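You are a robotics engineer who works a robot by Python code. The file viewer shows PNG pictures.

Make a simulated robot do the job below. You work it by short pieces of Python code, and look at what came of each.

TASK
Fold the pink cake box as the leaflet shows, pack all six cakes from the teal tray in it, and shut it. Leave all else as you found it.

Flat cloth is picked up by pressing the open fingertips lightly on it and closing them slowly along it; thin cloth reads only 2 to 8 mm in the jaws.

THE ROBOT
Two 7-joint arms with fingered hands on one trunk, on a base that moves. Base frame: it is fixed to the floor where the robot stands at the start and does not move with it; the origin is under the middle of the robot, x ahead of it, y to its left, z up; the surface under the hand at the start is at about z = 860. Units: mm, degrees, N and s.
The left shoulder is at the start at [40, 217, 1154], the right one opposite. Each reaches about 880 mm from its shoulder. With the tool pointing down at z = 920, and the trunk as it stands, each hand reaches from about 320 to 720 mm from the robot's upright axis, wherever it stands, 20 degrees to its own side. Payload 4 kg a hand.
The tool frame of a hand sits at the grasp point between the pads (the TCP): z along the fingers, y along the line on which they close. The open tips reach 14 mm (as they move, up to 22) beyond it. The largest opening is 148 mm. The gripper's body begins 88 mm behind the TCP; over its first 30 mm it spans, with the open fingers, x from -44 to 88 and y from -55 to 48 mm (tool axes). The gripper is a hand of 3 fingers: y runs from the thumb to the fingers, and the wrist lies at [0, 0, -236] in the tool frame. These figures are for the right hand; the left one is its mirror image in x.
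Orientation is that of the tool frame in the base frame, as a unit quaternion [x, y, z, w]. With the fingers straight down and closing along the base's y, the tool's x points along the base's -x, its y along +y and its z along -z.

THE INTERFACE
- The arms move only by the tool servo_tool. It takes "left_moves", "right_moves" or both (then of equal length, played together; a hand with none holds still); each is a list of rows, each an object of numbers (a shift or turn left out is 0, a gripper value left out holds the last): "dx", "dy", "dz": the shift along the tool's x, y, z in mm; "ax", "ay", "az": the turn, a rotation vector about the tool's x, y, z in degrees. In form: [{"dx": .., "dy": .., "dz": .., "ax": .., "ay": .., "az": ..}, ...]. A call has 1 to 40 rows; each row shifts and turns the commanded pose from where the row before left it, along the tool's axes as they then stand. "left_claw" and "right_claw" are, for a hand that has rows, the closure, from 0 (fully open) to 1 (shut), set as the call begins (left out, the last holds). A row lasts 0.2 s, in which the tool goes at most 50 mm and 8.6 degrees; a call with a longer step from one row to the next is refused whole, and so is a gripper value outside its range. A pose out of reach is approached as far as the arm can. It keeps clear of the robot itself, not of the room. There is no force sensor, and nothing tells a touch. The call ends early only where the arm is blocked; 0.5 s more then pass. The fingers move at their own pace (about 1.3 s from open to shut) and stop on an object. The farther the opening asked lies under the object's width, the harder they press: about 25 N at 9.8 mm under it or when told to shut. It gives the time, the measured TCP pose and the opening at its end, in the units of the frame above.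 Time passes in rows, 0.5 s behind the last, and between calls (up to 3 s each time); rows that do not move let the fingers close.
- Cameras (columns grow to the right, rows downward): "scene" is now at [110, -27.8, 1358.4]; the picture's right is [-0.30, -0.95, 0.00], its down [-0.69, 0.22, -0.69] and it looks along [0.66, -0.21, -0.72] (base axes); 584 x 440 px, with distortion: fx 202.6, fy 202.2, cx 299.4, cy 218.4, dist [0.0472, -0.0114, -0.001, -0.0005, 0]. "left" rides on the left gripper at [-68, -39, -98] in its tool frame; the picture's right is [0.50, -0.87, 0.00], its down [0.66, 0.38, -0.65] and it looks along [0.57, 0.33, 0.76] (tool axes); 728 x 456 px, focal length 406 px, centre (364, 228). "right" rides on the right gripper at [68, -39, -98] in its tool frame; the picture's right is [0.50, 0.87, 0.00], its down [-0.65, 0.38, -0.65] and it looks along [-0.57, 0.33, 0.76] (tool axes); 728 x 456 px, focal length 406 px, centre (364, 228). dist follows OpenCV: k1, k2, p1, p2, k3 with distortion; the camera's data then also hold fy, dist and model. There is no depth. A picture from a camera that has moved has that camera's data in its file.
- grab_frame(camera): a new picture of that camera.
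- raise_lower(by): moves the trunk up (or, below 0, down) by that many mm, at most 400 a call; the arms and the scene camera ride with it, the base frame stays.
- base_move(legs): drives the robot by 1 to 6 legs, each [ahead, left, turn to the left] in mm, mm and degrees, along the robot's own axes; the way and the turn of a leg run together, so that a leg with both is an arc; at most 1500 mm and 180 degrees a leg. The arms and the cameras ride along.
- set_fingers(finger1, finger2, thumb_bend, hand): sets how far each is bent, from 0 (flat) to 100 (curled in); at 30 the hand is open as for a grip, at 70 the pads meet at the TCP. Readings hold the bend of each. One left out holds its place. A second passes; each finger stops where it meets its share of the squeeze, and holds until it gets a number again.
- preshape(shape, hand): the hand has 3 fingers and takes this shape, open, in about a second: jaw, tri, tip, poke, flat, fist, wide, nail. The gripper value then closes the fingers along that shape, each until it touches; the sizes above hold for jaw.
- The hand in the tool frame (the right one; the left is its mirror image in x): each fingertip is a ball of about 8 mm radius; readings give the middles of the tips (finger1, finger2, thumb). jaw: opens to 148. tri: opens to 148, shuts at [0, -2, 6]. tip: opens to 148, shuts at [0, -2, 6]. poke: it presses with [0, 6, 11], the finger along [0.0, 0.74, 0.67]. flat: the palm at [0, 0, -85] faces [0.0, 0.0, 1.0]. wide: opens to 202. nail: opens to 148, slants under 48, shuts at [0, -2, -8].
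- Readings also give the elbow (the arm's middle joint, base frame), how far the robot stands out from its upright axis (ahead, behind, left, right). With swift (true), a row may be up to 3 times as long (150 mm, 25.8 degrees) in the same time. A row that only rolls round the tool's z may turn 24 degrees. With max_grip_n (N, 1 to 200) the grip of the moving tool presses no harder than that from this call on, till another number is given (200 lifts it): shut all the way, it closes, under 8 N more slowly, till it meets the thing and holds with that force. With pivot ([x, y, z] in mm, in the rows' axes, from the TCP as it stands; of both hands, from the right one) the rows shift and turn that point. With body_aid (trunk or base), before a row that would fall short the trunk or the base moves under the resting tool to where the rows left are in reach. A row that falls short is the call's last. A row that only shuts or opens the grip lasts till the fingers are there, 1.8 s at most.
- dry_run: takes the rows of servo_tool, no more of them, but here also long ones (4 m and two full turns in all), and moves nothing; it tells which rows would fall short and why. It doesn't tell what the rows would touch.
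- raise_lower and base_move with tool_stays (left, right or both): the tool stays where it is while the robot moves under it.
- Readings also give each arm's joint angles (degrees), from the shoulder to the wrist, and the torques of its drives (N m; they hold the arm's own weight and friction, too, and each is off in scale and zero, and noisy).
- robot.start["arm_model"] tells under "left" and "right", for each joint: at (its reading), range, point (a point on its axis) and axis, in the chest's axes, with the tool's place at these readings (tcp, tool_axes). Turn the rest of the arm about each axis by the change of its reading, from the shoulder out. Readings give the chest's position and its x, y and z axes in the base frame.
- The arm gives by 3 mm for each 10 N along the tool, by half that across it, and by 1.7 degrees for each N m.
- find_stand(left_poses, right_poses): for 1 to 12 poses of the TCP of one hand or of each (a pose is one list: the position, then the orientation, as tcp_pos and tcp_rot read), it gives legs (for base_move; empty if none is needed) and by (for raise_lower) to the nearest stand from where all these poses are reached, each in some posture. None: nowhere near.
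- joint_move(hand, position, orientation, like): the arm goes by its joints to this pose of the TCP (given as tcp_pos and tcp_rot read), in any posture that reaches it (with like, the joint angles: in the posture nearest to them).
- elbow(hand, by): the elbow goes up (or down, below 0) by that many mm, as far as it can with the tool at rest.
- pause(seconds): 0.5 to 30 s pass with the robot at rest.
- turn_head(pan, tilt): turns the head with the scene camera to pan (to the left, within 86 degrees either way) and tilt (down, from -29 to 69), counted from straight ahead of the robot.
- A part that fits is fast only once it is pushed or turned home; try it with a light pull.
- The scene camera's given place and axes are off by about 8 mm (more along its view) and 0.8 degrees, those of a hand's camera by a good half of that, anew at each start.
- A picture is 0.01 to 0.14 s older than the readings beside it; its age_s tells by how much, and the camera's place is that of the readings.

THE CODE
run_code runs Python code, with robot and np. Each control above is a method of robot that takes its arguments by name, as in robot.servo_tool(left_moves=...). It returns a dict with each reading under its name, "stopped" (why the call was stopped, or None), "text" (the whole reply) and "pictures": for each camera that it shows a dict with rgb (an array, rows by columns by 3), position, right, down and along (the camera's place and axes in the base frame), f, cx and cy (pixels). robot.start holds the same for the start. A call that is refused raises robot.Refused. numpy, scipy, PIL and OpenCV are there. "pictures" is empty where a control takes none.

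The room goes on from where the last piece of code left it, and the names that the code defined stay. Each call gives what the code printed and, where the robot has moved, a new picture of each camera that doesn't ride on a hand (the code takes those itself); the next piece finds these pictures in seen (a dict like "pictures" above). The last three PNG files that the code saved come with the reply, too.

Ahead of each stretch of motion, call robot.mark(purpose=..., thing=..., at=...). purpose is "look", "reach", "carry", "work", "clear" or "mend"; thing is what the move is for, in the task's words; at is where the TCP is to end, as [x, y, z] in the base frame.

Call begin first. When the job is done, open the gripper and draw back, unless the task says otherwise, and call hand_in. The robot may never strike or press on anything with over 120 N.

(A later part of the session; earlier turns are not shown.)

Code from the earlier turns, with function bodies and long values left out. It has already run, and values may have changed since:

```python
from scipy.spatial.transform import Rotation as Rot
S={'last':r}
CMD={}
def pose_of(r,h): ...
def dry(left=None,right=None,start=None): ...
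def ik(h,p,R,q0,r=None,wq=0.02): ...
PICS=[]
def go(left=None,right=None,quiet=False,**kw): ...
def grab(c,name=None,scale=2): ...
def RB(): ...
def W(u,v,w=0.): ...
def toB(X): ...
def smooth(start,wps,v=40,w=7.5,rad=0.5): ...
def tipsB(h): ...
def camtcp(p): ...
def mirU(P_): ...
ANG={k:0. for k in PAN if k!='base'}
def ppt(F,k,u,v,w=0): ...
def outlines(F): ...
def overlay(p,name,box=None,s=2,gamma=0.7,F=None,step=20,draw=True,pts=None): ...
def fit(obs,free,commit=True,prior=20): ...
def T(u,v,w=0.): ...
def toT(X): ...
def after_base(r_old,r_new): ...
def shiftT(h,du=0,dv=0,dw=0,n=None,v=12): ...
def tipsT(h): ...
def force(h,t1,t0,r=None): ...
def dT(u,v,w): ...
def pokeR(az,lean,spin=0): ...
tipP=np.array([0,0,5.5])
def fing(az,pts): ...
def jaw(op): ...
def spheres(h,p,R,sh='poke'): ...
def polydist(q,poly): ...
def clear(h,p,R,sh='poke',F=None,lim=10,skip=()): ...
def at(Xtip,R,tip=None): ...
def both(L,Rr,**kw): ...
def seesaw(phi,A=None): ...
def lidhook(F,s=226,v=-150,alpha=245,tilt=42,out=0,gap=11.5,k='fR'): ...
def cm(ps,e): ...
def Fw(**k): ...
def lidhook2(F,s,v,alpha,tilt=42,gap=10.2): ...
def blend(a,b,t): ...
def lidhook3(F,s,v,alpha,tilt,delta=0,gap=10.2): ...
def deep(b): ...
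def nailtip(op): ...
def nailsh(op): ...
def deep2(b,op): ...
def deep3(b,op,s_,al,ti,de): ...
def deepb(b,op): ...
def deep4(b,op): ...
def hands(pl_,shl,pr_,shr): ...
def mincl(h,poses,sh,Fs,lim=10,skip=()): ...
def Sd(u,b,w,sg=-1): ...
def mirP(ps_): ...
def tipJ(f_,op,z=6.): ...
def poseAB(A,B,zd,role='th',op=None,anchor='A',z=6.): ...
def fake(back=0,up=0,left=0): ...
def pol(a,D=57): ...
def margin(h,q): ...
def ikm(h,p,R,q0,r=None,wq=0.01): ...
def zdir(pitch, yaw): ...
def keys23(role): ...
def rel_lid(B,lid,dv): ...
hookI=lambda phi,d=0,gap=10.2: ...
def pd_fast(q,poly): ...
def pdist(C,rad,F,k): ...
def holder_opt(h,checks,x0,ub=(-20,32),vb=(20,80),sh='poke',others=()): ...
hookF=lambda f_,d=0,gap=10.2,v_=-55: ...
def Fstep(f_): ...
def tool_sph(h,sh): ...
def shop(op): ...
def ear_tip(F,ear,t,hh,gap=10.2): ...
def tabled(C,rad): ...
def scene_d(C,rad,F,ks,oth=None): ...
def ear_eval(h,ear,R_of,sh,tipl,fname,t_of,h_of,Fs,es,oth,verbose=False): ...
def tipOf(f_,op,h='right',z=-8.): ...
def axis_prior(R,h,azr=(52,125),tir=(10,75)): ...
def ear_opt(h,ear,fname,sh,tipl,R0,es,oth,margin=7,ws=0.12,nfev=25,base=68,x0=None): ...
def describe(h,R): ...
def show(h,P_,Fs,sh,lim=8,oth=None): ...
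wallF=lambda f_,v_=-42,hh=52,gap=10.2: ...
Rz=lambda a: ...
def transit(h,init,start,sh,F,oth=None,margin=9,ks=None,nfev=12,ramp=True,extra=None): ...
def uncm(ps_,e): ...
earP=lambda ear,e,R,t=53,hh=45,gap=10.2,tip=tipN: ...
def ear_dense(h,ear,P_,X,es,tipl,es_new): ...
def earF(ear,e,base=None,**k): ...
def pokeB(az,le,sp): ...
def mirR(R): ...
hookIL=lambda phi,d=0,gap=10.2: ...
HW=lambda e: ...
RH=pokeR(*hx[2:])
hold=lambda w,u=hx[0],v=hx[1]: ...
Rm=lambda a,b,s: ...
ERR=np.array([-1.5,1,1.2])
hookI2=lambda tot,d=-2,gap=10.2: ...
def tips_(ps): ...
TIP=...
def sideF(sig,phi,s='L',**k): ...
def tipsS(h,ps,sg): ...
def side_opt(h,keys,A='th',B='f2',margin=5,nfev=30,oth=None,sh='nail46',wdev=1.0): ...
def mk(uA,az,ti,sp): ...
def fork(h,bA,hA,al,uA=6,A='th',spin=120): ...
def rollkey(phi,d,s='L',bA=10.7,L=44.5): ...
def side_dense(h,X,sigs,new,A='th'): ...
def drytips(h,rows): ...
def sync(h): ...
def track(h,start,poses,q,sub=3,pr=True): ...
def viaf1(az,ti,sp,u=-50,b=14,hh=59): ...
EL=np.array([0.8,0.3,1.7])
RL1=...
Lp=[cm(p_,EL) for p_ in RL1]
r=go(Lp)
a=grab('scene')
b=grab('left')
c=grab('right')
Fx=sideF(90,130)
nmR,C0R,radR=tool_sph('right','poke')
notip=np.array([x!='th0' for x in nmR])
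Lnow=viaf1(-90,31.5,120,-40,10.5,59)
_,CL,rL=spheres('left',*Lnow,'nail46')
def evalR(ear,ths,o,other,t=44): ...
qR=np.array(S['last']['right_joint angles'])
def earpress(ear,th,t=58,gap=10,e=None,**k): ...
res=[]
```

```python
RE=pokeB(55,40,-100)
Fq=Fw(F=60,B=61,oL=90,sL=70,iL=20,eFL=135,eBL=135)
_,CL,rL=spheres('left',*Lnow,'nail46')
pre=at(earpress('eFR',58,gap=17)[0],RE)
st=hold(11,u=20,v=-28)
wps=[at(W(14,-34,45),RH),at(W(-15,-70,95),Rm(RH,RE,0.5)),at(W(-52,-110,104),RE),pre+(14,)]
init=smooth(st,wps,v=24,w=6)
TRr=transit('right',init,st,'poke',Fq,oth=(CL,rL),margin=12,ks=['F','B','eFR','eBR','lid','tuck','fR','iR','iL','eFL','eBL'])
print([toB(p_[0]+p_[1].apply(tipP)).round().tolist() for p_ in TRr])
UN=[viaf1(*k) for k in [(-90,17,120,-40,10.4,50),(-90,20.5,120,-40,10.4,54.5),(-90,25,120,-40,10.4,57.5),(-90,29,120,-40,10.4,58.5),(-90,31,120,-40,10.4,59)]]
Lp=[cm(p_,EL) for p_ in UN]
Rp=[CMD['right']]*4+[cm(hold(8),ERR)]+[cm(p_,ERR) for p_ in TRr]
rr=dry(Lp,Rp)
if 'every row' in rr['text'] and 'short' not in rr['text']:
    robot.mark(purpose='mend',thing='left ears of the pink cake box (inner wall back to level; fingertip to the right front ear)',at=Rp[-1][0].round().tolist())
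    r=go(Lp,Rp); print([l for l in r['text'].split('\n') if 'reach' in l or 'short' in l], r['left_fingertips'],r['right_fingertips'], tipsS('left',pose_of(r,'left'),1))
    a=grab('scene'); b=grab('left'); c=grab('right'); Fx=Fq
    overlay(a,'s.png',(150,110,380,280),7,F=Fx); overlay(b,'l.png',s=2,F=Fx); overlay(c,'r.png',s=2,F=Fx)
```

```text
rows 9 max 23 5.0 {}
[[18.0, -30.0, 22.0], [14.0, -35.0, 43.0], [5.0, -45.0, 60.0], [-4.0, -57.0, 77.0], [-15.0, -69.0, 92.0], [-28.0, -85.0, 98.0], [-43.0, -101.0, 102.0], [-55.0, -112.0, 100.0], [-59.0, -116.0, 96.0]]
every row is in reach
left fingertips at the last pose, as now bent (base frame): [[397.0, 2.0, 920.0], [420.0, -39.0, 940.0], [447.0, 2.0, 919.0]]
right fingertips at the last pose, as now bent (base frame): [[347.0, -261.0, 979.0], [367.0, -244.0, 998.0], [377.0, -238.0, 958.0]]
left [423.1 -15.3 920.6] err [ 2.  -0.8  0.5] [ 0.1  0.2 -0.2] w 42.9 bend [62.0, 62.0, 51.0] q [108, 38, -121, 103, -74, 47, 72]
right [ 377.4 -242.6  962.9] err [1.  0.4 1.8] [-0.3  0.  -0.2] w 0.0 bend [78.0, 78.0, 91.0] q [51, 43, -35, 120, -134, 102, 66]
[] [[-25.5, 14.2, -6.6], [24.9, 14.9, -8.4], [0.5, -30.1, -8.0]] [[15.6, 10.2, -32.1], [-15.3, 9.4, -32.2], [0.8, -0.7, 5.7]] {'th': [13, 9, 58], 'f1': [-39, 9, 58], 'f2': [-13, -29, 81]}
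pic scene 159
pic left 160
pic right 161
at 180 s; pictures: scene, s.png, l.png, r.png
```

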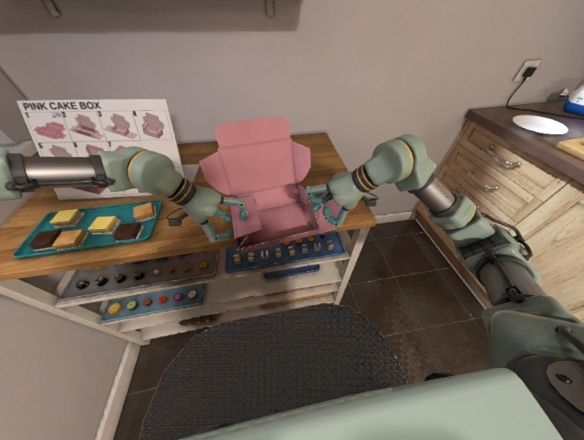

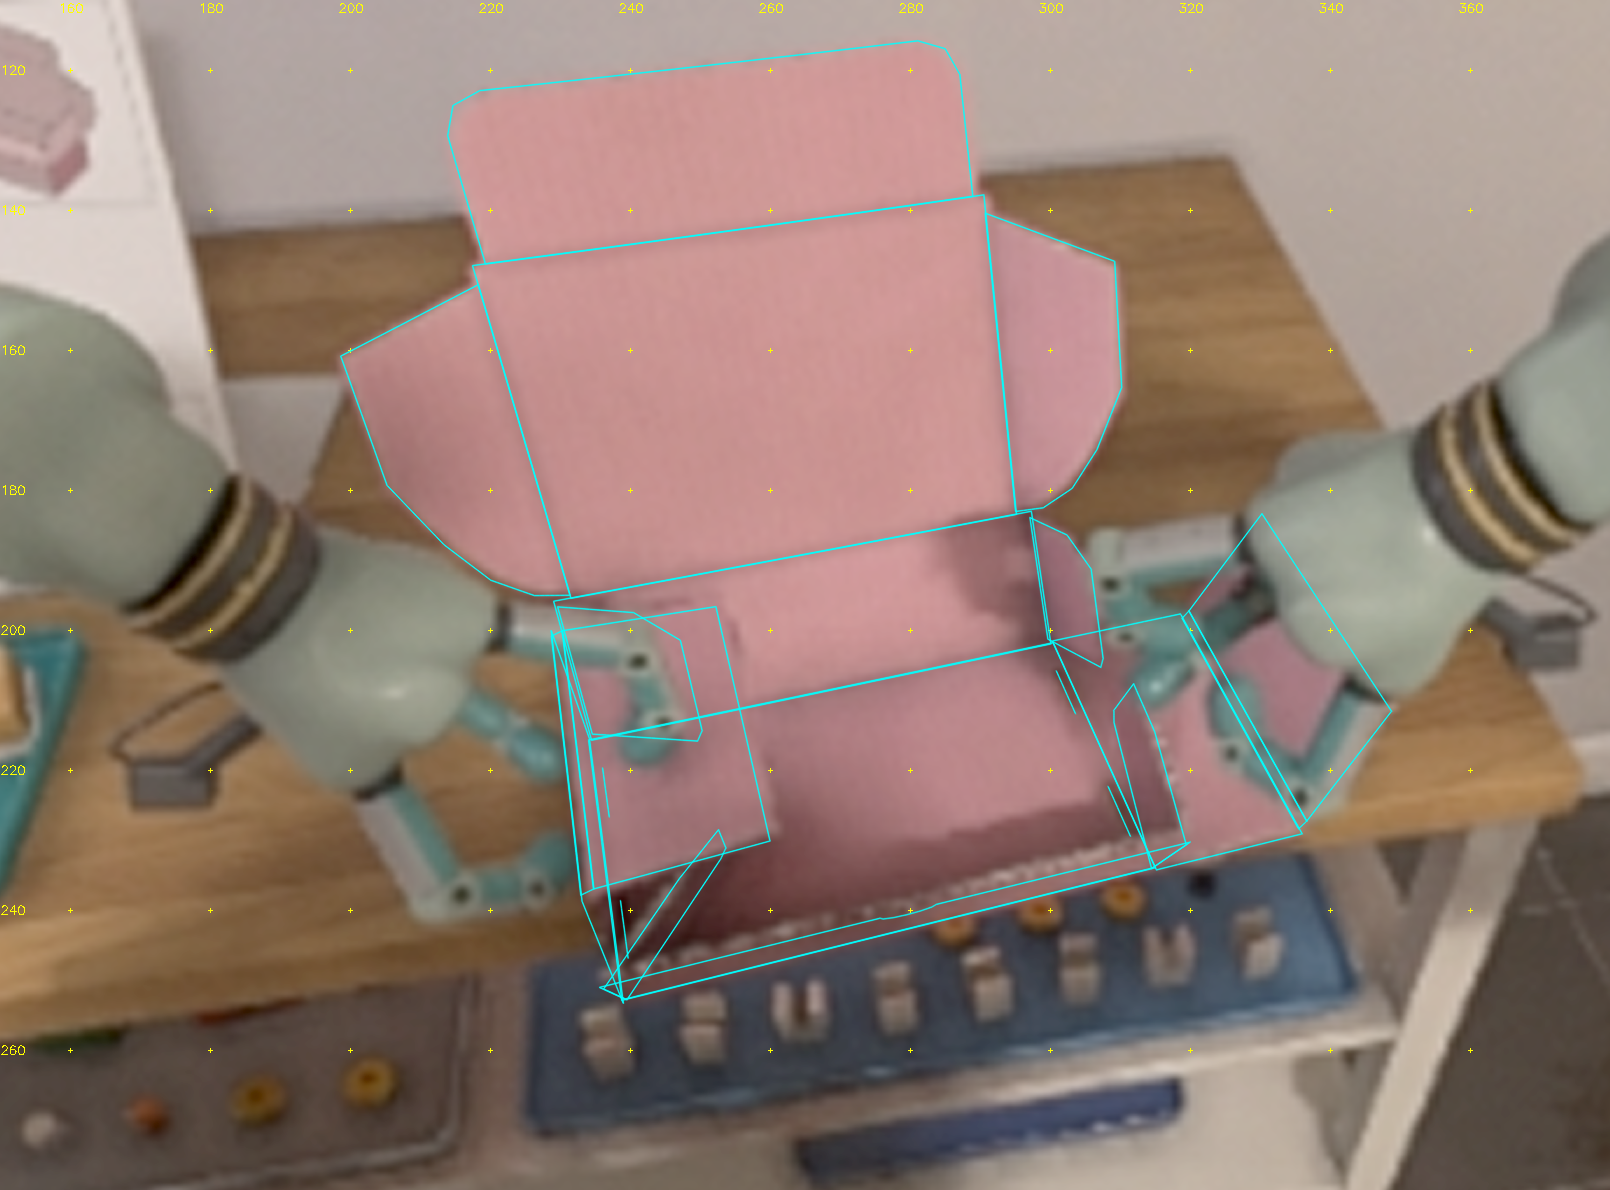

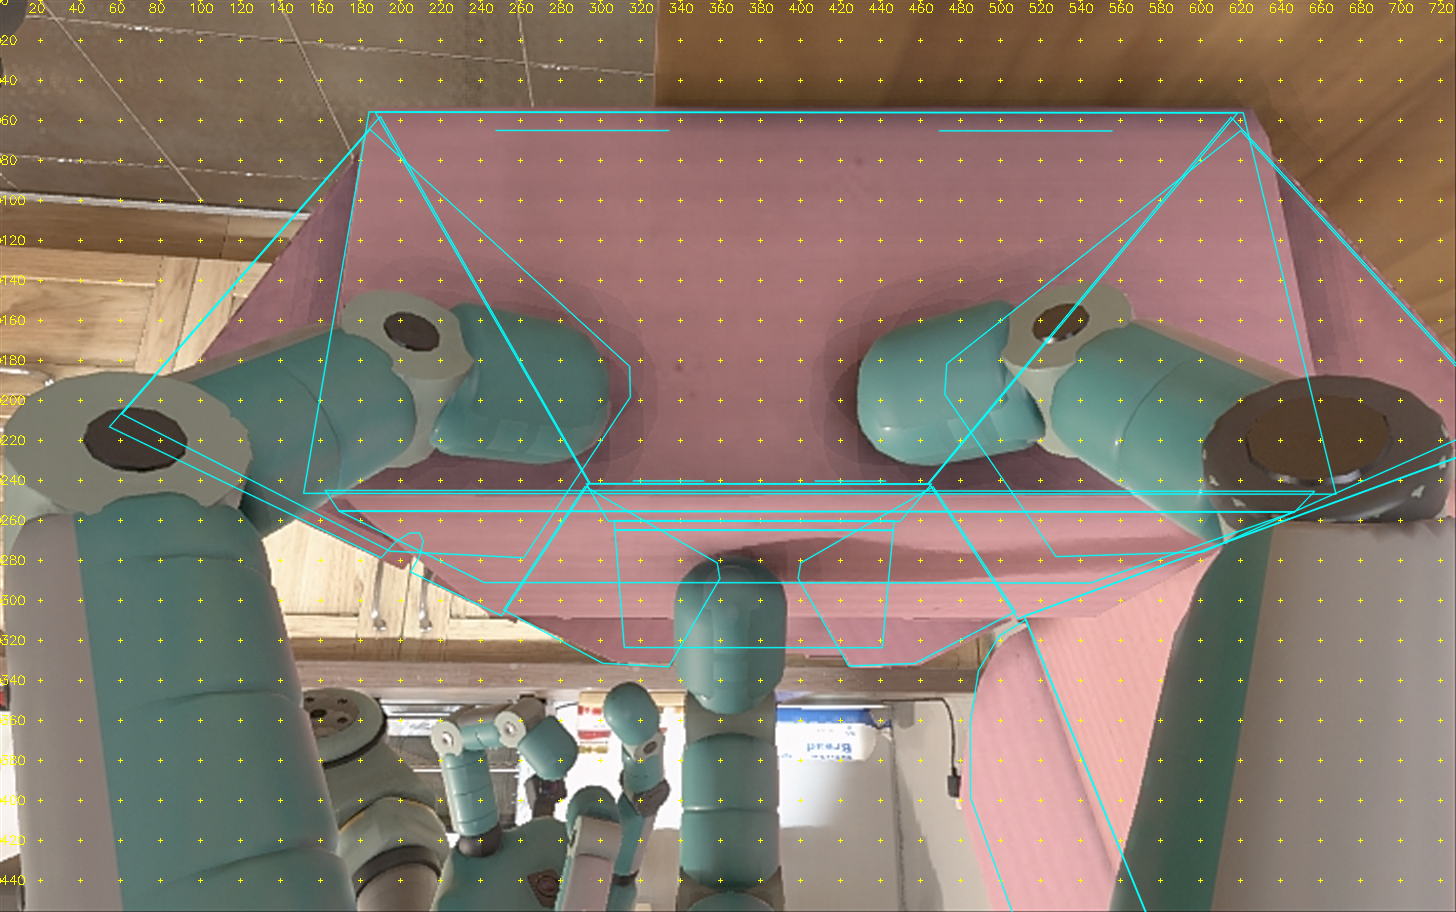

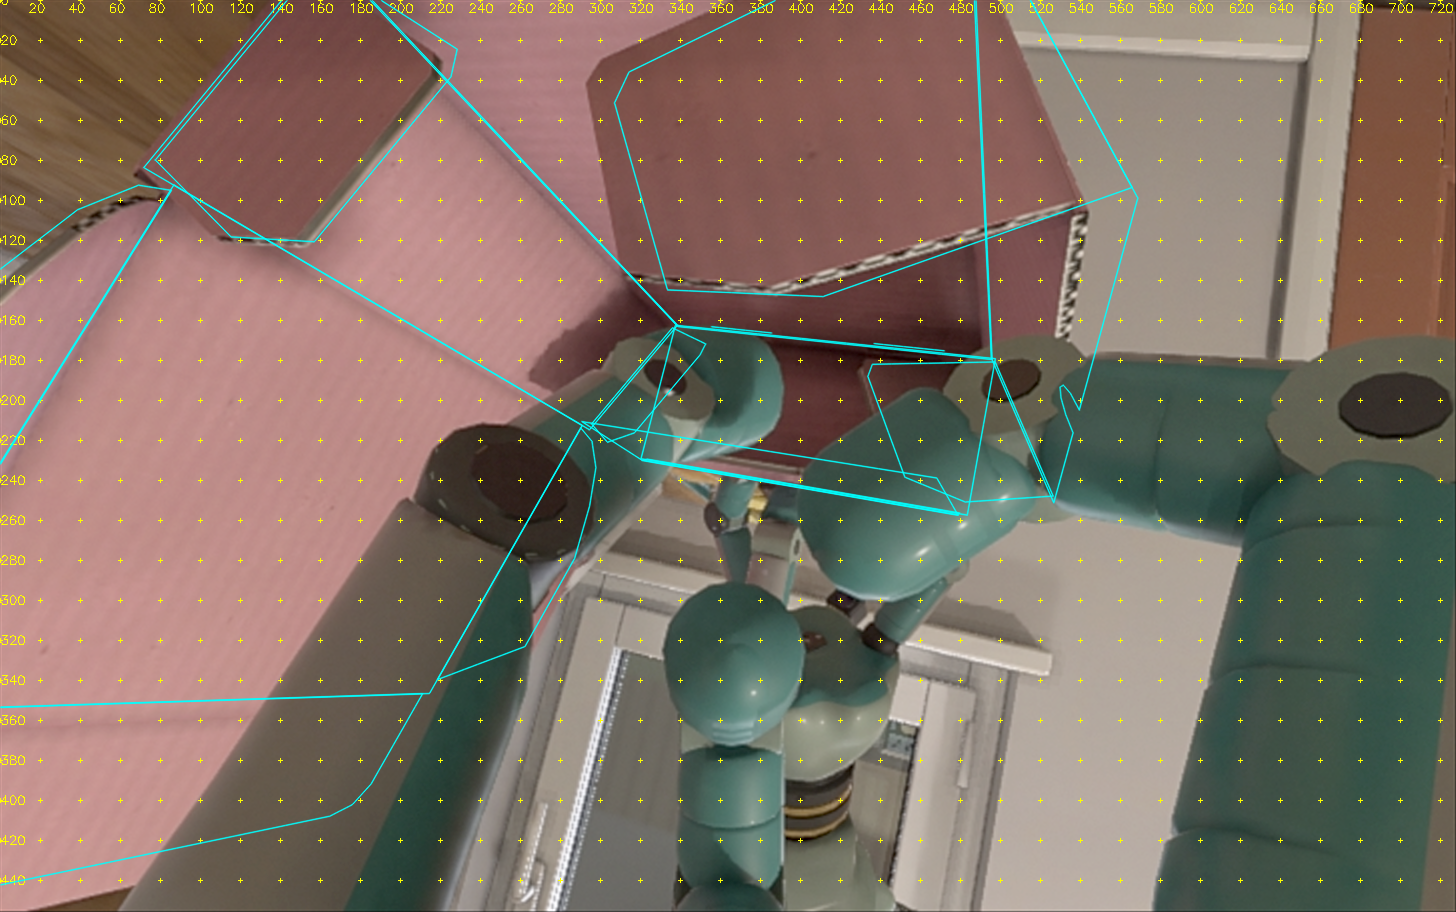

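```python
ANG.update(oL=90,sL=68,iL=18,eFL=122,eBL=135,F=64)
fit({161:{('F',-144,-114.7,-1.7):(544,104),('eFR',-139,-162,-1.7):(386,143),('eFR',-126.5,-186.5,-1.7):(308,136),('eFR',-84,-186.4,-1.7):(293,42),
          ('eBR',126.5,-186.5,-1.7):(152,119),('eBR',139,-162,-1.7):(110,116),('eBR',84,-186.4,-1.7):(216,30)},
     160:{('oL',-77.3,116,-1.7):(185,54),('oL',77.3,116,-1.7):(627,55),('eFR',-126.5,-186.5):(335,331),('eBR',126.5,-186.5):(425,333)},
     159:{'lidFL':(217.8,149),'lidFR':(290.3,139),'lidR':(297,183),'FWr':(319.5,228.5),'RIf':(349,211.5),'ROf':(335.8,229)}},['x','y','yaw','F','B','eFR','eBR','lid'])
overlay(c,'r.png',(0,0,600,260),3)
tp=camtcp(c)+pose_of(r,'right')[1].apply(r['right_fingertips'][2]); print(toB(tp),toB(earpress('eFR',ANG['F'])[0]))
```

```text
res [0.8, -1.2, -0.4, -0.5, 1.9, -0.6, 1.4, -0.5, -0.4, -1.3, -0.1, -0.3, 0.9, 0.6, 0.5, 0.1, 0.3, -1.2, 3.9, -0.7, 0.2, -0.5, -0.2, 0.1, 0.3, -0.4, -2.1, -0.2, -0.1, -0.9, -0.6, -0.9, -0.0, -0.8]
[ 438.  -123.7  861.8] 0.3 {'F': np.float64(64.4), 'eFL': 122, 'eFR': np.float64(90.5), 'B': np.float64(62.2), 'eBL': 135, 'eBR': np.float64(83.4), 'lid': np.float64(15.7), 'fR': np.float64(38.1), 'oL': 90, 'sL': 68, 'iL': 18, 'sR': np.float64(51.2), 'iR': 10}
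[ -59.02497385 -116.12979536   95.89155979] [ -48.30229205 -113.88942872   86.76690571]
at 180 s; pictures: r.png
```

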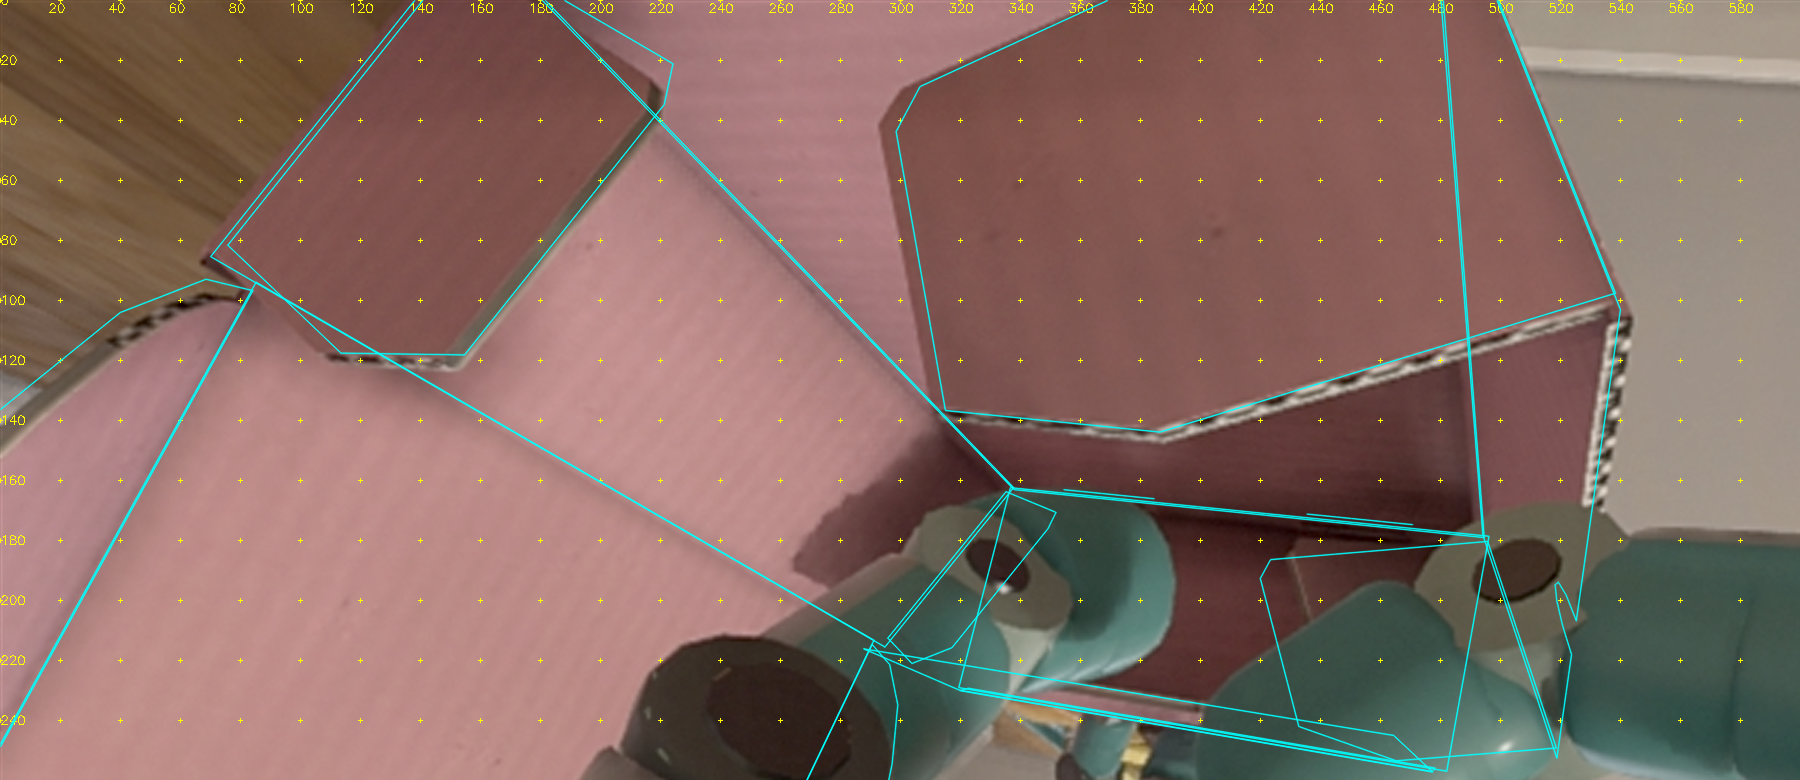

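```python
ERR=np.array([1,0.4,1.5])
ths=[64.4,64.4,67,71,76,81,85,88,89]; ts=[58,58,57.7,57.2,56.6,56,55.5,55,55]; gs=[14,10,9.5,9.5,9.5,9.5,9.5,9.5,9.5]
PP=[at(earpress('eFR',th_,t=t_,gap=g_)[0],RE) for th_,t_,g_ in zip(ths,ts,gs)]
Rp=[cm(p_,ERR) for p_ in PP]
robot.mark(purpose='mend',thing='front wall of the pink cake box (upright, so the left front ear goes under the inner wall)',at=Rp[-1][0].round().tolist())
r=go(None,Rp); print(r['right_fingertips'])
a=grab('scene'); b=grab('left'); c=grab('right'); Fx=Fw(F=89,eFL=90)
overlay(a,'s.png',(150,110,380,280),7,F=Fx); overlay(b,'l.png',s=2,F=Fx); overlay(c,'r.png',s=2,F=Fx)
```

```text
left [423.  -15.3 920.5] err [ 1.9 -0.8  0.4] [ 0.1  0.2 -0.2] w 43.0 bend [62.0, 62.0, 51.0] q [107, 38, -121, 103, -74, 47, 72]
right [ 416.8 -239.9  935.3] err [-1.   1.1  2.4] [-0.2  0.  -0.3] w 0.0 bend [78.0, 78.0, 91.0] q [50, 39, -37, 110, -136, 99, 60]
[[15.6, 10.2, -32.1], [-15.3, 9.4, -32.2], [0.8, -0.7, 5.7]]
pic scene 162
pic left 163
pic right 164
at 182 s; pictures: scene, s.png, l.png, r.png
```

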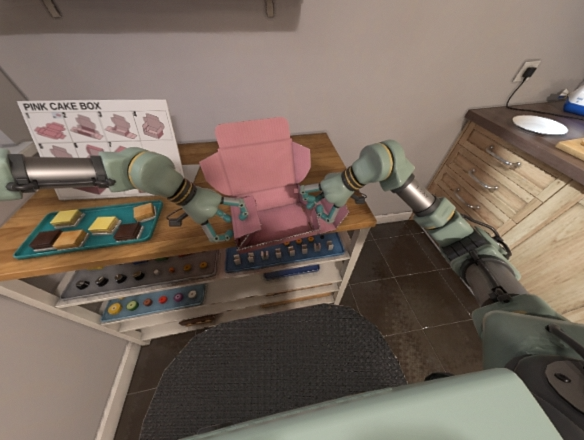

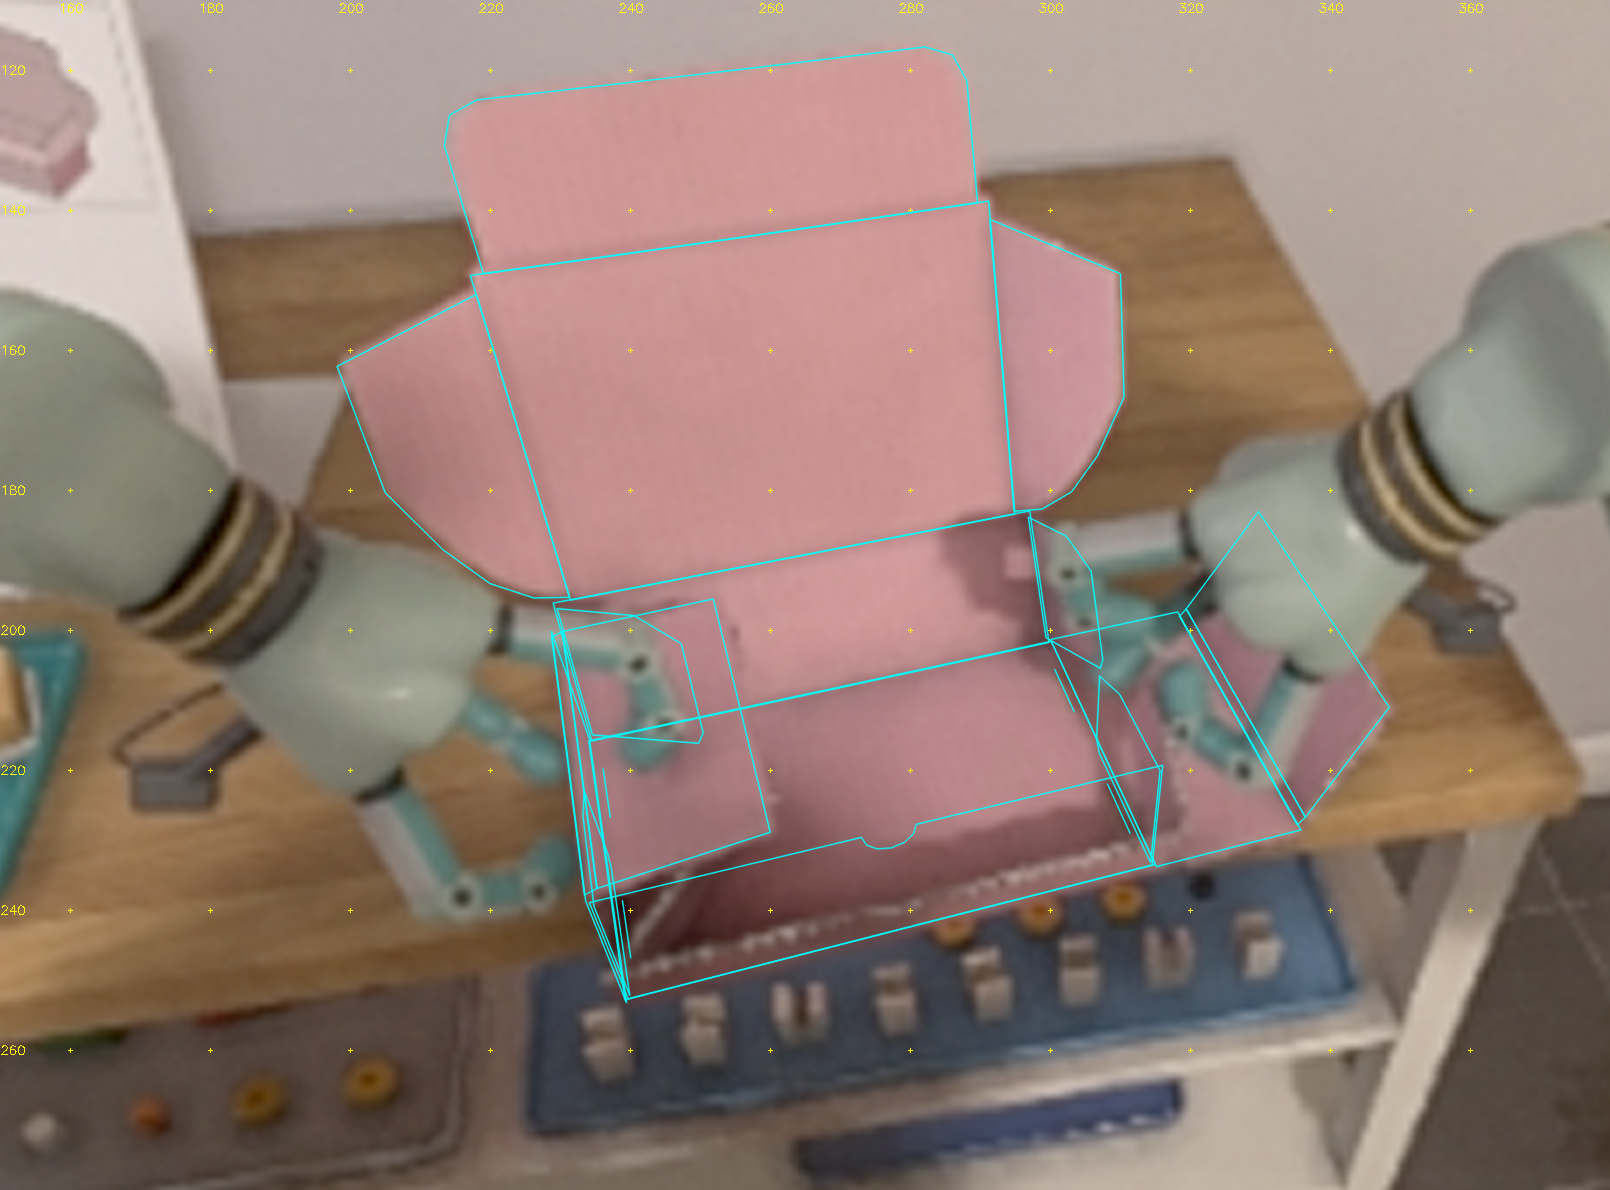

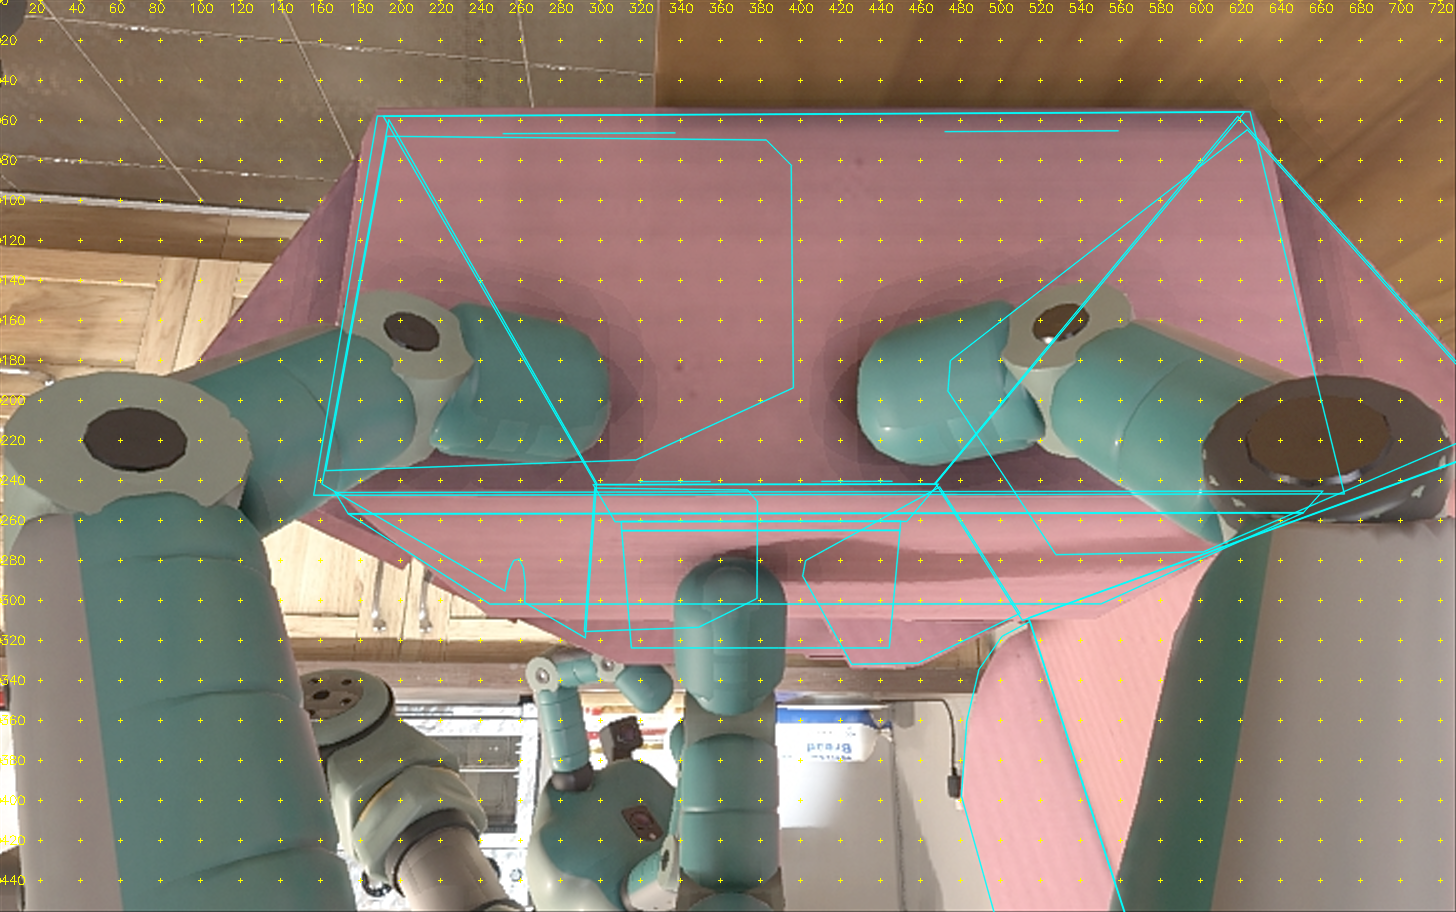

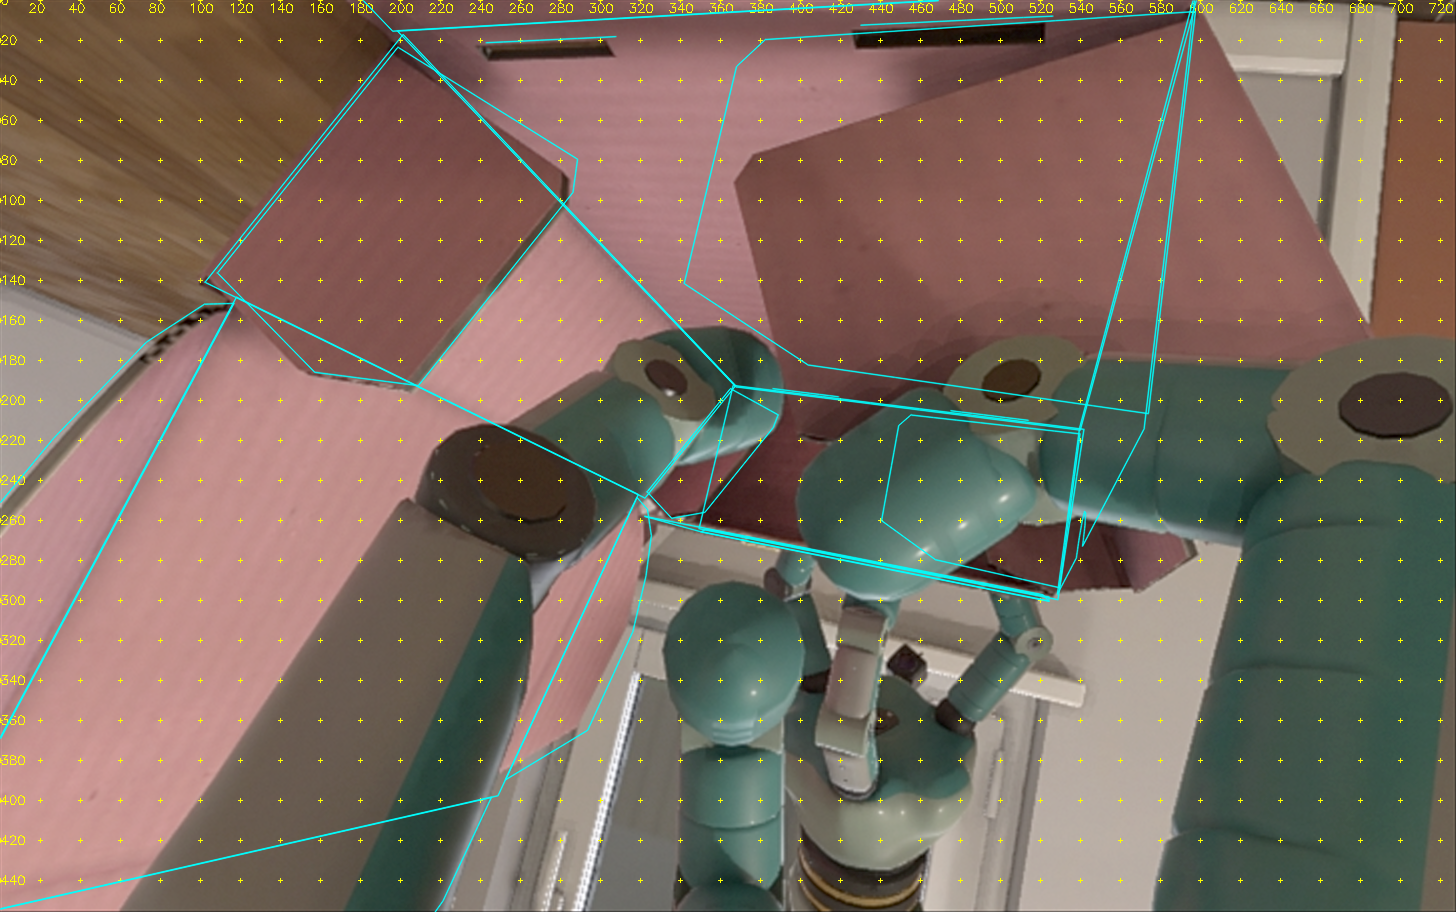

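```python
midT=np.array([0,-7,-2.2]); dT_=np.array([0,16,17.])/23.35
def evalM(ear,ths,o,other,t=40):
    R_=pokeB(*o); worst={}
    for th_ in ths:
        X_,F=earpress(ear,th_,t,gap=9,**other); ps=at(X_,R_,midT); C=ps[0]+ps[1].apply(C0R)
        for k,d in scene_d(C,radR,F,['F','B','eFR','eBR','lid','tuck','fR','iR','iL'],(CL,rL)).items():
            if k in('eFR','eBR'): d=np.where(np.array([not x.startswith('th') for x in nmR]) if k==ear else True,d+4,99)
            if d.min()<worst.get(k,(99,))[0]: worst[k]=(round(float(d.min()),1),str(nmR[d.argmin()]))
    return min(v_[0] for v_ in worst.values()),worst
res=[]
for az in (30,40,50,60,70,85):
    for le in (40,47,54,60):
        for sp in (-130,-145,-160,-180,160):
            dd=(RB().inv()*pokeB(az,le,sp)).apply(dT_); sl=np.degrees(np.arcsin(dd[2])); az2=np.degrees(np.arctan2(dd[1],dd[0]))
            if abs(sl)>7: continue
            m,wst=evalM('eBR',[62,75,90],(az,le,sp),dict(F=80),t=42); m2,w2=evalM('eFR',[64,75,90],(az,le,sp),dict(B=62),t=38); res.append((min(m,m2),(az,le,sp),round(sl),round(az2),wst,w2))
res.sort(key=lambda x:-x[0]); qR=np.array(r['right_joint angles'])
for m,o,sl,az2,wst,w2 in res[:18]:
    q1,e1=ik('right',*at(earpress('eBR',90,42)[0],pokeB(*o),midT),qR); q2,e2=ik('right',*at(earpress('eFR',64,38)[0],pokeB(*o),midT),qR)
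    print(m,o,sl,az2,{k:v_ for k,v_ in wst.items() if v_[0]<m+4},{k:v_ for k,v_ in w2.items() if v_[0]<m+4},q1.round(),q2.round())
```

```text
-2.6 (30, 54, 160) 5 16 {'fR': (-2.6, 'f20')} {} [  37.   24.  -20.  113. -164.   96.  172.] [  25.   28.  -11.  134. -164.  107.  172.]
-4.7 (40, 54, 160) 5 26 {'fR': (-4.7, 'f20')} {} [  36.   16.   -7.  107. -164.  108.  146.] [  26.   22.   -5.  131. -164.  117.  155.]
-5.9 (30, 47, 160) -1 16 {'fR': (-5.9, 'f20')} {} [  43.   26.  -25.  110. -164.  103.  172.] [  32.   31.  -16.  132. -164.  115.  172.]
-7.1 (30, 60, -130) 1 62 {'fR': (-7.1, 'f21')} {} [  31.   21.  -15.  116. -164.   91.   99.] [  24.   36.  -21.  138. -164.   89.  120.]
-7.6 (50, 54, 160) 5 36 {'fR': (-7.6, 'f20')} {} [  38.   17.   -6.  100. -156.  111.  135.] [  28.   19.    0.  125. -160.  124.  139.]
-7.6 (60, 47, 160) -1 46 {'fR': (-7.6, 'f20')} {} [  46.   22.  -16.   92. -149.  114.  128.] [  35.   26.   -9.  118. -152.  125.  135.]
-7.7 (40, 47, 160) -1 26 {'fR': (-7.7, 'f20')} {} [  41.   20.  -16.  105. -164.  111.  152.] [  32.   27.  -13.  130. -164.  120.  161.]
-7.8 (60, 54, 160) 5 46 {'fR': (-7.8, 'f20')} {} [  42.   21.  -11.   92. -145.  110.  127.] [  30.   23.   -3.  118. -148.  121.  133.]
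-8.0 (85, 54, 160) 5 71 {'fR': (-8.0, 'f20')} {} [  57.   24.  -27.   67. -127.  117.   96.] [  42.   31.  -18.   99. -125.  119.  112.]
-8.1 (30, 54, -160) 5 44 {'fR': (-8.1, 'f21')} {} [  37.   25.  -21.  114. -164.   95.  133.] [  31.   38.  -25.  137. -164.   97.  151.]
-8.2 (60, 40, -180) -7 60 {'fR': (-8.2, 'f20')} {} [  52.   25.  -26.   91. -148.  114.  114.] [  41.   31.  -20.  118. -149.  123.  123.]
-8.3 (30, 47, -180) 0 30 {'fR': (-8.3, 'f20')} {} [  43.   27.  -27.  111. -164.  102.  155.] [  38.   38.  -30.  135. -164.  107.  169.]
-8.3 (50, 47, 160) -1 36 {'fR': (-8.3, 'f20')} {} [  43.   19.  -12.   99. -160.  116.  137.] [  33.   22.   -7.  124. -163.  129.  141.]
-8.5 (40, 60, -130) 1 72 {'fR': (-8.5, 'f21')} {} [  33.   25.  -15.  110. -149.   88.   90.] [  21.   28.   -8.  133. -153.   97.   96.]
-8.6 (50, 40, -180) -7 50 {'fR': (-8.6, 'f20')} {} [  49.   23.  -23.   97. -157.  115.  123.] [  39.   29.  -18.  123. -159.  127.  131.]
-8.6 (50, 47, -180) 0 50 {'fR': (-8.6, 'f20')} {} [  44.   22.  -17.  100. -154.  110.  122.] [  33.   27.  -11.  125. -157.  122.  129.]
-8.7 (60, 47, -180) 0 60 {'fR': (-8.7, 'f20')} {} [  47.   25.  -20.   92. -144.  109.  113.] [  36.   30.  -13.  118. -146.  118.  122.]
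-8.7 (70, 54, 160) 5 56 {'fR': (-8.7, 'f20')} {} [  48.   23.  -17.   83. -135.  110.  116.] [  34.   27.   -8.  111. -137.  118.  126.]
at 182 s; pictures: none, as the robot has not moved
```

```python
def pinchR(h,zdir,single,side):
    """zdir in the box frame; the single finger lies toward side*v"""
    z=np.array(zdir,float); z/=np.linalg.norm(z); d=np.array([0,side,0.])-z*(z[1]*side); d/=np.linalg.norm(d)
    t_=TIP[h][single]*[1,1,0]; t_/=np.linalg.norm(t_); zl=np.array([0,0,1.])
    return RB()*Rot.from_matrix(np.stack([d,z,np.cross(d,z)],1)@np.stack([t_,zl,np.cross(t_,zl)],1).T)
def zdir(az,le): return np.array([np.sin(np.radians(le))*np.cos(np.radians(az)),np.sin(np.radians(le))*np.sin(np.radians(az)),-np.cos(np.radians(le))])
def earpinch(ear,th,R90,t=56,hh=42,back=0,follow=1.0,**k):
    wl=ear[1]; F=Fw(**{wl:th},**k); X_=ppt(F,ear,(76+hh)*(1 if wl=='B' else -1),(114+t)*(1 if ear[2]=='L' else -1),-0.85)
    G=Rot.from_rotvec(RB().apply([0,1,0])*np.radians((90-th)*follow*(1 if wl=='B' else -1))); R_=G*R90
    return at(X_-R_.apply([0,0,back]),R_,np.array([0,0,-8.])),F
def evalP(ear,ths,R90,other,**kw):
    worst={}
    for th_,op in ths:
        nm_,C0_,rad_=tool_sph('right',nailsh(op)); ps,F=earpinch(ear,th_,R90,**kw,**other); C=ps[0]+ps[1].apply(C0_); tipm=np.array([x.endswith('0') for x in nm_])
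        for k,d in scene_d(C,rad_,F,['F','B','eFR','eBR','lid','tuck','fR','iR','iL','base','oR'],(CL,rL)).items():
            if k in('eFR','eBR'): d=np.where(~tipm,d+5,99) if k==ear else d+7
            if d.min()<worst.get(k,(99,))[0]: worst[k]=(round(float(d.min()),1),str(nm_[d.argmin()]))
    return min(v_[0] for v_ in worst.values()),worst
res=[]
for az in (10,20,30,40,50):
    for le in (25,32,39,46):
        for sg_ in ('th','f1','f2'):
            for side in (1,-1):
                R90=pinchR('right',zdir(az,le),sg_,side); m,wst=evalP('eBR',[(62,26),(89,2),(82,26)],R90,dict(F=81),t=60,hh=42); res.append((m,(az,le,sg_,side),describe('right',R90),wst))
res.sort(key=lambda x:-x[0])
for m,o,ds,wst in res[:22]:
    R90=pinchR('right',zdir(*o[:2]),*o[2:]); q1,e1=ik('right',*earpinch('eBR',89,R90,t=60)[0],qR); q2,e2=ik('right',*earpinch('eBR',62,R90,t=60)[0],qR)
    print(m,o,ds,{k:v_ for k,v_ in wst.items() if v_[0]<m+4},q1.round(),round(e1),q2.round(),round(e2))
```

```text
13.0 (50, 39, 'f1', 1) (50, 39, 166) {'eBR': (13.5, 'th1'), 'fR': (13.0, 'f21')} [  42.   22.  -19.  100. -162.  118.  133.] 0 [  65.   20.  -37.   65. -152.  131.  130.] 0
12.6 (50, 46, 'f1', 1) (50, 46, 170) {'eFR': (16.4, 'f11'), 'eBR': (12.6, 'th1'), 'fR': (13.9, 'f21')} [  38.   21.  -14.  101. -158.  112.  129.] 0 [  60.   21.  -31.   72. -150.  126.  131.] 0
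12.6 (50, 46, 'f2', 1) (50, 46, -69) {'eFR': (15.6, 'f21'), 'eBR': (12.8, 'f11'), 'fR': (12.6, 'th1'), 'iR': (12.9, 'cam')} [  47.   37.  -39.  101. -133.   83.   30.] 0 [  67.   28.  -49.   72. -127.  109.   20.] 0
11.7 (50, 39, 'f2', 1) (50, 39, -72) {'eBR': (13.8, 'f11'), 'fR': (11.7, 'th1'), 'iR': (15.6, 'cam')} [  53.   36.  -44.  100. -136.   91.   34.] 0 [  72.   25.  -55.   65. -129.  115.   19.] 0
11.0 (40, 46, 'f1', 1) (40, 46, 179) {'F': (13.4, 'cam'), 'eBR': (12.4, 'th1'), 'fR': (11.0, 'f21')} [  36.   21.  -16.  107. -164.  109.  133.] 0 [  59.   21.  -31.   79. -157.  126.  133.] 0
9.6 (40, 46, 'f2', 1) (40, 46, -59) {'eBR': (12.8, 'f11'), 'fR': (9.6, 'th1'), 'iR': (13.4, 'cam')} [  47.   38.  -42.  107. -142.   81.   37.] 0 [  67.   29.  -51.   79. -132.  106.   26.] 0
9.3 (40, 39, 'f1', 1) (40, 39, 176) {'fR': (9.3, 'f21')} [  42.   24.  -24.  105. -164.  113.  140.] 0 [  64.   20.  -37.   72. -157.  131.  132.] 0
7.9 (40, 39, 'f2', 1) (40, 39, -62) {'fR': (7.9, 'th1')} [  53.   37.  -47.  105. -143.   89.   39.] 0 [  71.   27.  -56.   72. -132.  113.   24.] 0
7.5 (30, 46, 'f1', 1) (30, 46, -173) {'F': (9.2, 'cam'), 'fR': (7.5, 'f21')} [  38.   28.  -28.  112. -164.   99.  149.] 0 [  58.   21.  -33.   85. -164.  128.  135.] 0
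6.7 (30, 46, 'th', 1) (30, 46, 68) {'fR': (6.7, 'f11')} [  68.   47.  -76.  112. -143.   62.  -52.] 0 [  75.   33.  -68.   85. -124.   94.  -81.] 0
6.0 (50, 32, 'f1', 1) (50, 32, 164) {'fR': (6.0, 'palm')} [  48.   23.  -27.   97. -164.  122.  137.] 0 [  70.   18.  -44.   58. -154.  135.  127.] 0
5.9 (30, 46, 'f2', 1) (30, 46, -51) {'fR': (5.9, 'th1')} [  48.   39.  -46.  112. -153.   83.   45.] 0 [  68.   30.  -54.   85. -137.  106.   31.] 0
5.5 (30, 39, 'f1', 1) (30, 39, -175) {'fR': (5.5, 'f22')} [  45.   29.  -34.  109. -164.  106.  151.] 0 [  64.   20.  -39.   77. -163.  132.  134.] 0
5.1 (50, 32, 'f2', 1) (50, 32, -74) {'fR': (5.1, 'palm')} [  58.   35.  -49.   97. -139.   97.   36.] 0 [  76.   22.  -61.   58. -131.  121.   16.] 0
4.4 (20, 46, 'f1', 1) (20, 46, -165) {'F': (7.9, 'cam'), 'fR': (4.4, 'f21')} [  50.   38.  -51.  115. -164.   88.  172.] 1 [  61.   23.  -41.   89. -164.  125.  142.] 0
4.0 (30, 39, 'f2', 1) (30, 39, -53) {'fR': (4.0, 'th2')} [  54.   37.  -50.  109. -152.   91.   45.] 0 [  72.   27.  -59.   77. -137.  112.   28.] 0
3.6 (20, 46, 'th', 1) (20, 46, 76) {'fR': (3.6, 'f11')} [  72.   45.  -83.  116. -156.   68.  -43.] 0 [  79.   33.  -74.   89. -129.   93.  -74.] 0
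3.4 (10, 25, 'th', -1) (10, 25, -99) {'eFR': (3.4, 'f10'), 'eBR': (6.8, 'f21')} [  63.   30.  -58.  104. -164.  115.  103.] 0 [  79.   18.  -66.   64. -151.  131.   78.] 0
3.4 (10, 39, 'f1', -1) (10, 39, 21) {'eFR': (3.4, 'f20'), 'eBR': (6.9, 'th1'), 'fR': (5.4, 'cam')} [  68.   39.  -73.  114. -162.   91.    7.] 0 [  81.   28.  -74.   83. -137.  107.  -18.] 0
3.4 (40, 32, 'f1', 1) (40, 32, 174) {'fR': (3.4, 'palm')} [  48.   26.  -32.  102. -164.  117.  144.] 0 [  69.   18.  -44.   64. -158.  135.  130.] 0
3.2 (10, 32, 'th', -1) (10, 32, -99) {'eFR': (3.2, 'f10'), 'eBR': (6.9, 'f21')} [  63.   34.  -61.  109. -164.  105.  111.] 0 [  75.   21.  -61.   74. -154.  127.   84.] 0
3.1 (10, 25, 'f2', -1) (10, 25, 142) {'eFR': (3.1, 'th0')} [  56.   24.  -31.   83. -164.  127.  172.] 104 [  81.    9.  -59.   42. -164.  141.  172.] 37
at 182 s; pictures: none, as the robot has not moved
```

```python
R90b=pinchR('right',zdir(50,43),'f2',1); R90f=earpinch('eBR',64,R90b)[0][1]
print(describe('right',R90b),describe('right',R90f))
print(evalP('eFR',[(65,32),(65,2),(78,2),(90,2),(82,32)],R90f,dict(B=62),t=56,hh=40)); print(evalP('eBR',[(62,32),(62,2),(78,2),(90,2),(82,32)],R90b,dict(F=81),t=58,hh=40))
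def pinchpose(ear,th,R90,off=4.0,up=0,dt=0,t=56,hh=40,**k):
    ps,F=earpinch(ear,th,R90,t=t+dt,hh=hh+up,**k); d=ps[1].apply(TIP['right']['f2']*[1,1,0]); d/=np.linalg.norm(d); return (ps[0]-d*off,ps[1])
gF=pinchpose('eFR',65,R90f,off=5); print(tipsB if False else '', toB(gF[0]))
Fq=Fw(F=65)
for X_ in [(-50,-125,135),(-45,-122,125),(-45,-120,145)]:
    print(X_,clear('right',W(*X_),gF[1],jaw(148),F=Fq,lim=22),hands(Lnow,'nail46',(W(*X_),gF[1]),jaw(148)))
for dw in (0,8,16,24,32,45):
    print(dw,clear('right',gF[0]+[0,0,dw],gF[1],nailsh(32),F=Fq,lim=9))
print(clear('right',*CMD['right'],'poke',F=Fq,lim=10))
```

```text
(50, 43, -70) (82, 32, -110)
(8.4, {'F': (20.9, 'f10'), 'eFR': (12.4, 'f11'), 'eBR': (11.9, 'th0'), 'fR': (64.6, 'th1'), 'iR': (8.4, 'cam'), 'base': (28.1, 'f10'), 'oR': (26.5, 'f10'), 'table': (28.2, 'f10'), 'B': (75.8, 'th0'), 'lid': (90.0, 'th1')})
(12.0, {'F': (61.8, 'f11'), 'B': (28.2, 'th0'), 'eFR': (16.9, 'f21'), 'eBR': (12.2, 'f11'), 'lid': (36.2, 'th0'), 'tuck': (99.0, 'palm'), 'fR': (13.2, 'th1'), 'iR': (12.0, 'cam'), 'base': (25.6, 'f10'), 'oR': (18.9, 'f10'), 'table': (20.6, 'f10')})
 [ -37.44179374 -114.03253734   51.34491487]
(-50, -125, 135) {} (129.1, 'f21', 'f20')
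(-45, -122, 125) {} (122.6, 'f21', 'f20')
(-45, -120, 145) {} (125.6, 'f21', 'f20')
0 {'eFR:th0': 5.9, 'eFR:f10': 5.2, 'eFR:f20': 6.9}
8 {'eFR:th0': 7.4, 'eFR:f10': 5.3, 'eFR:f20': 6.8}
16 {'eFR:f10': 5.3, 'eFR:f20': 8.4}
24 {'eFR:f10': 5.3}
32 {'eFR:f10': 5.4}
45 {'eFR:f10': 8.2}
{'eFR:th0': -1.5}
at 182 s; pictures: none, as the robot has not moved
```

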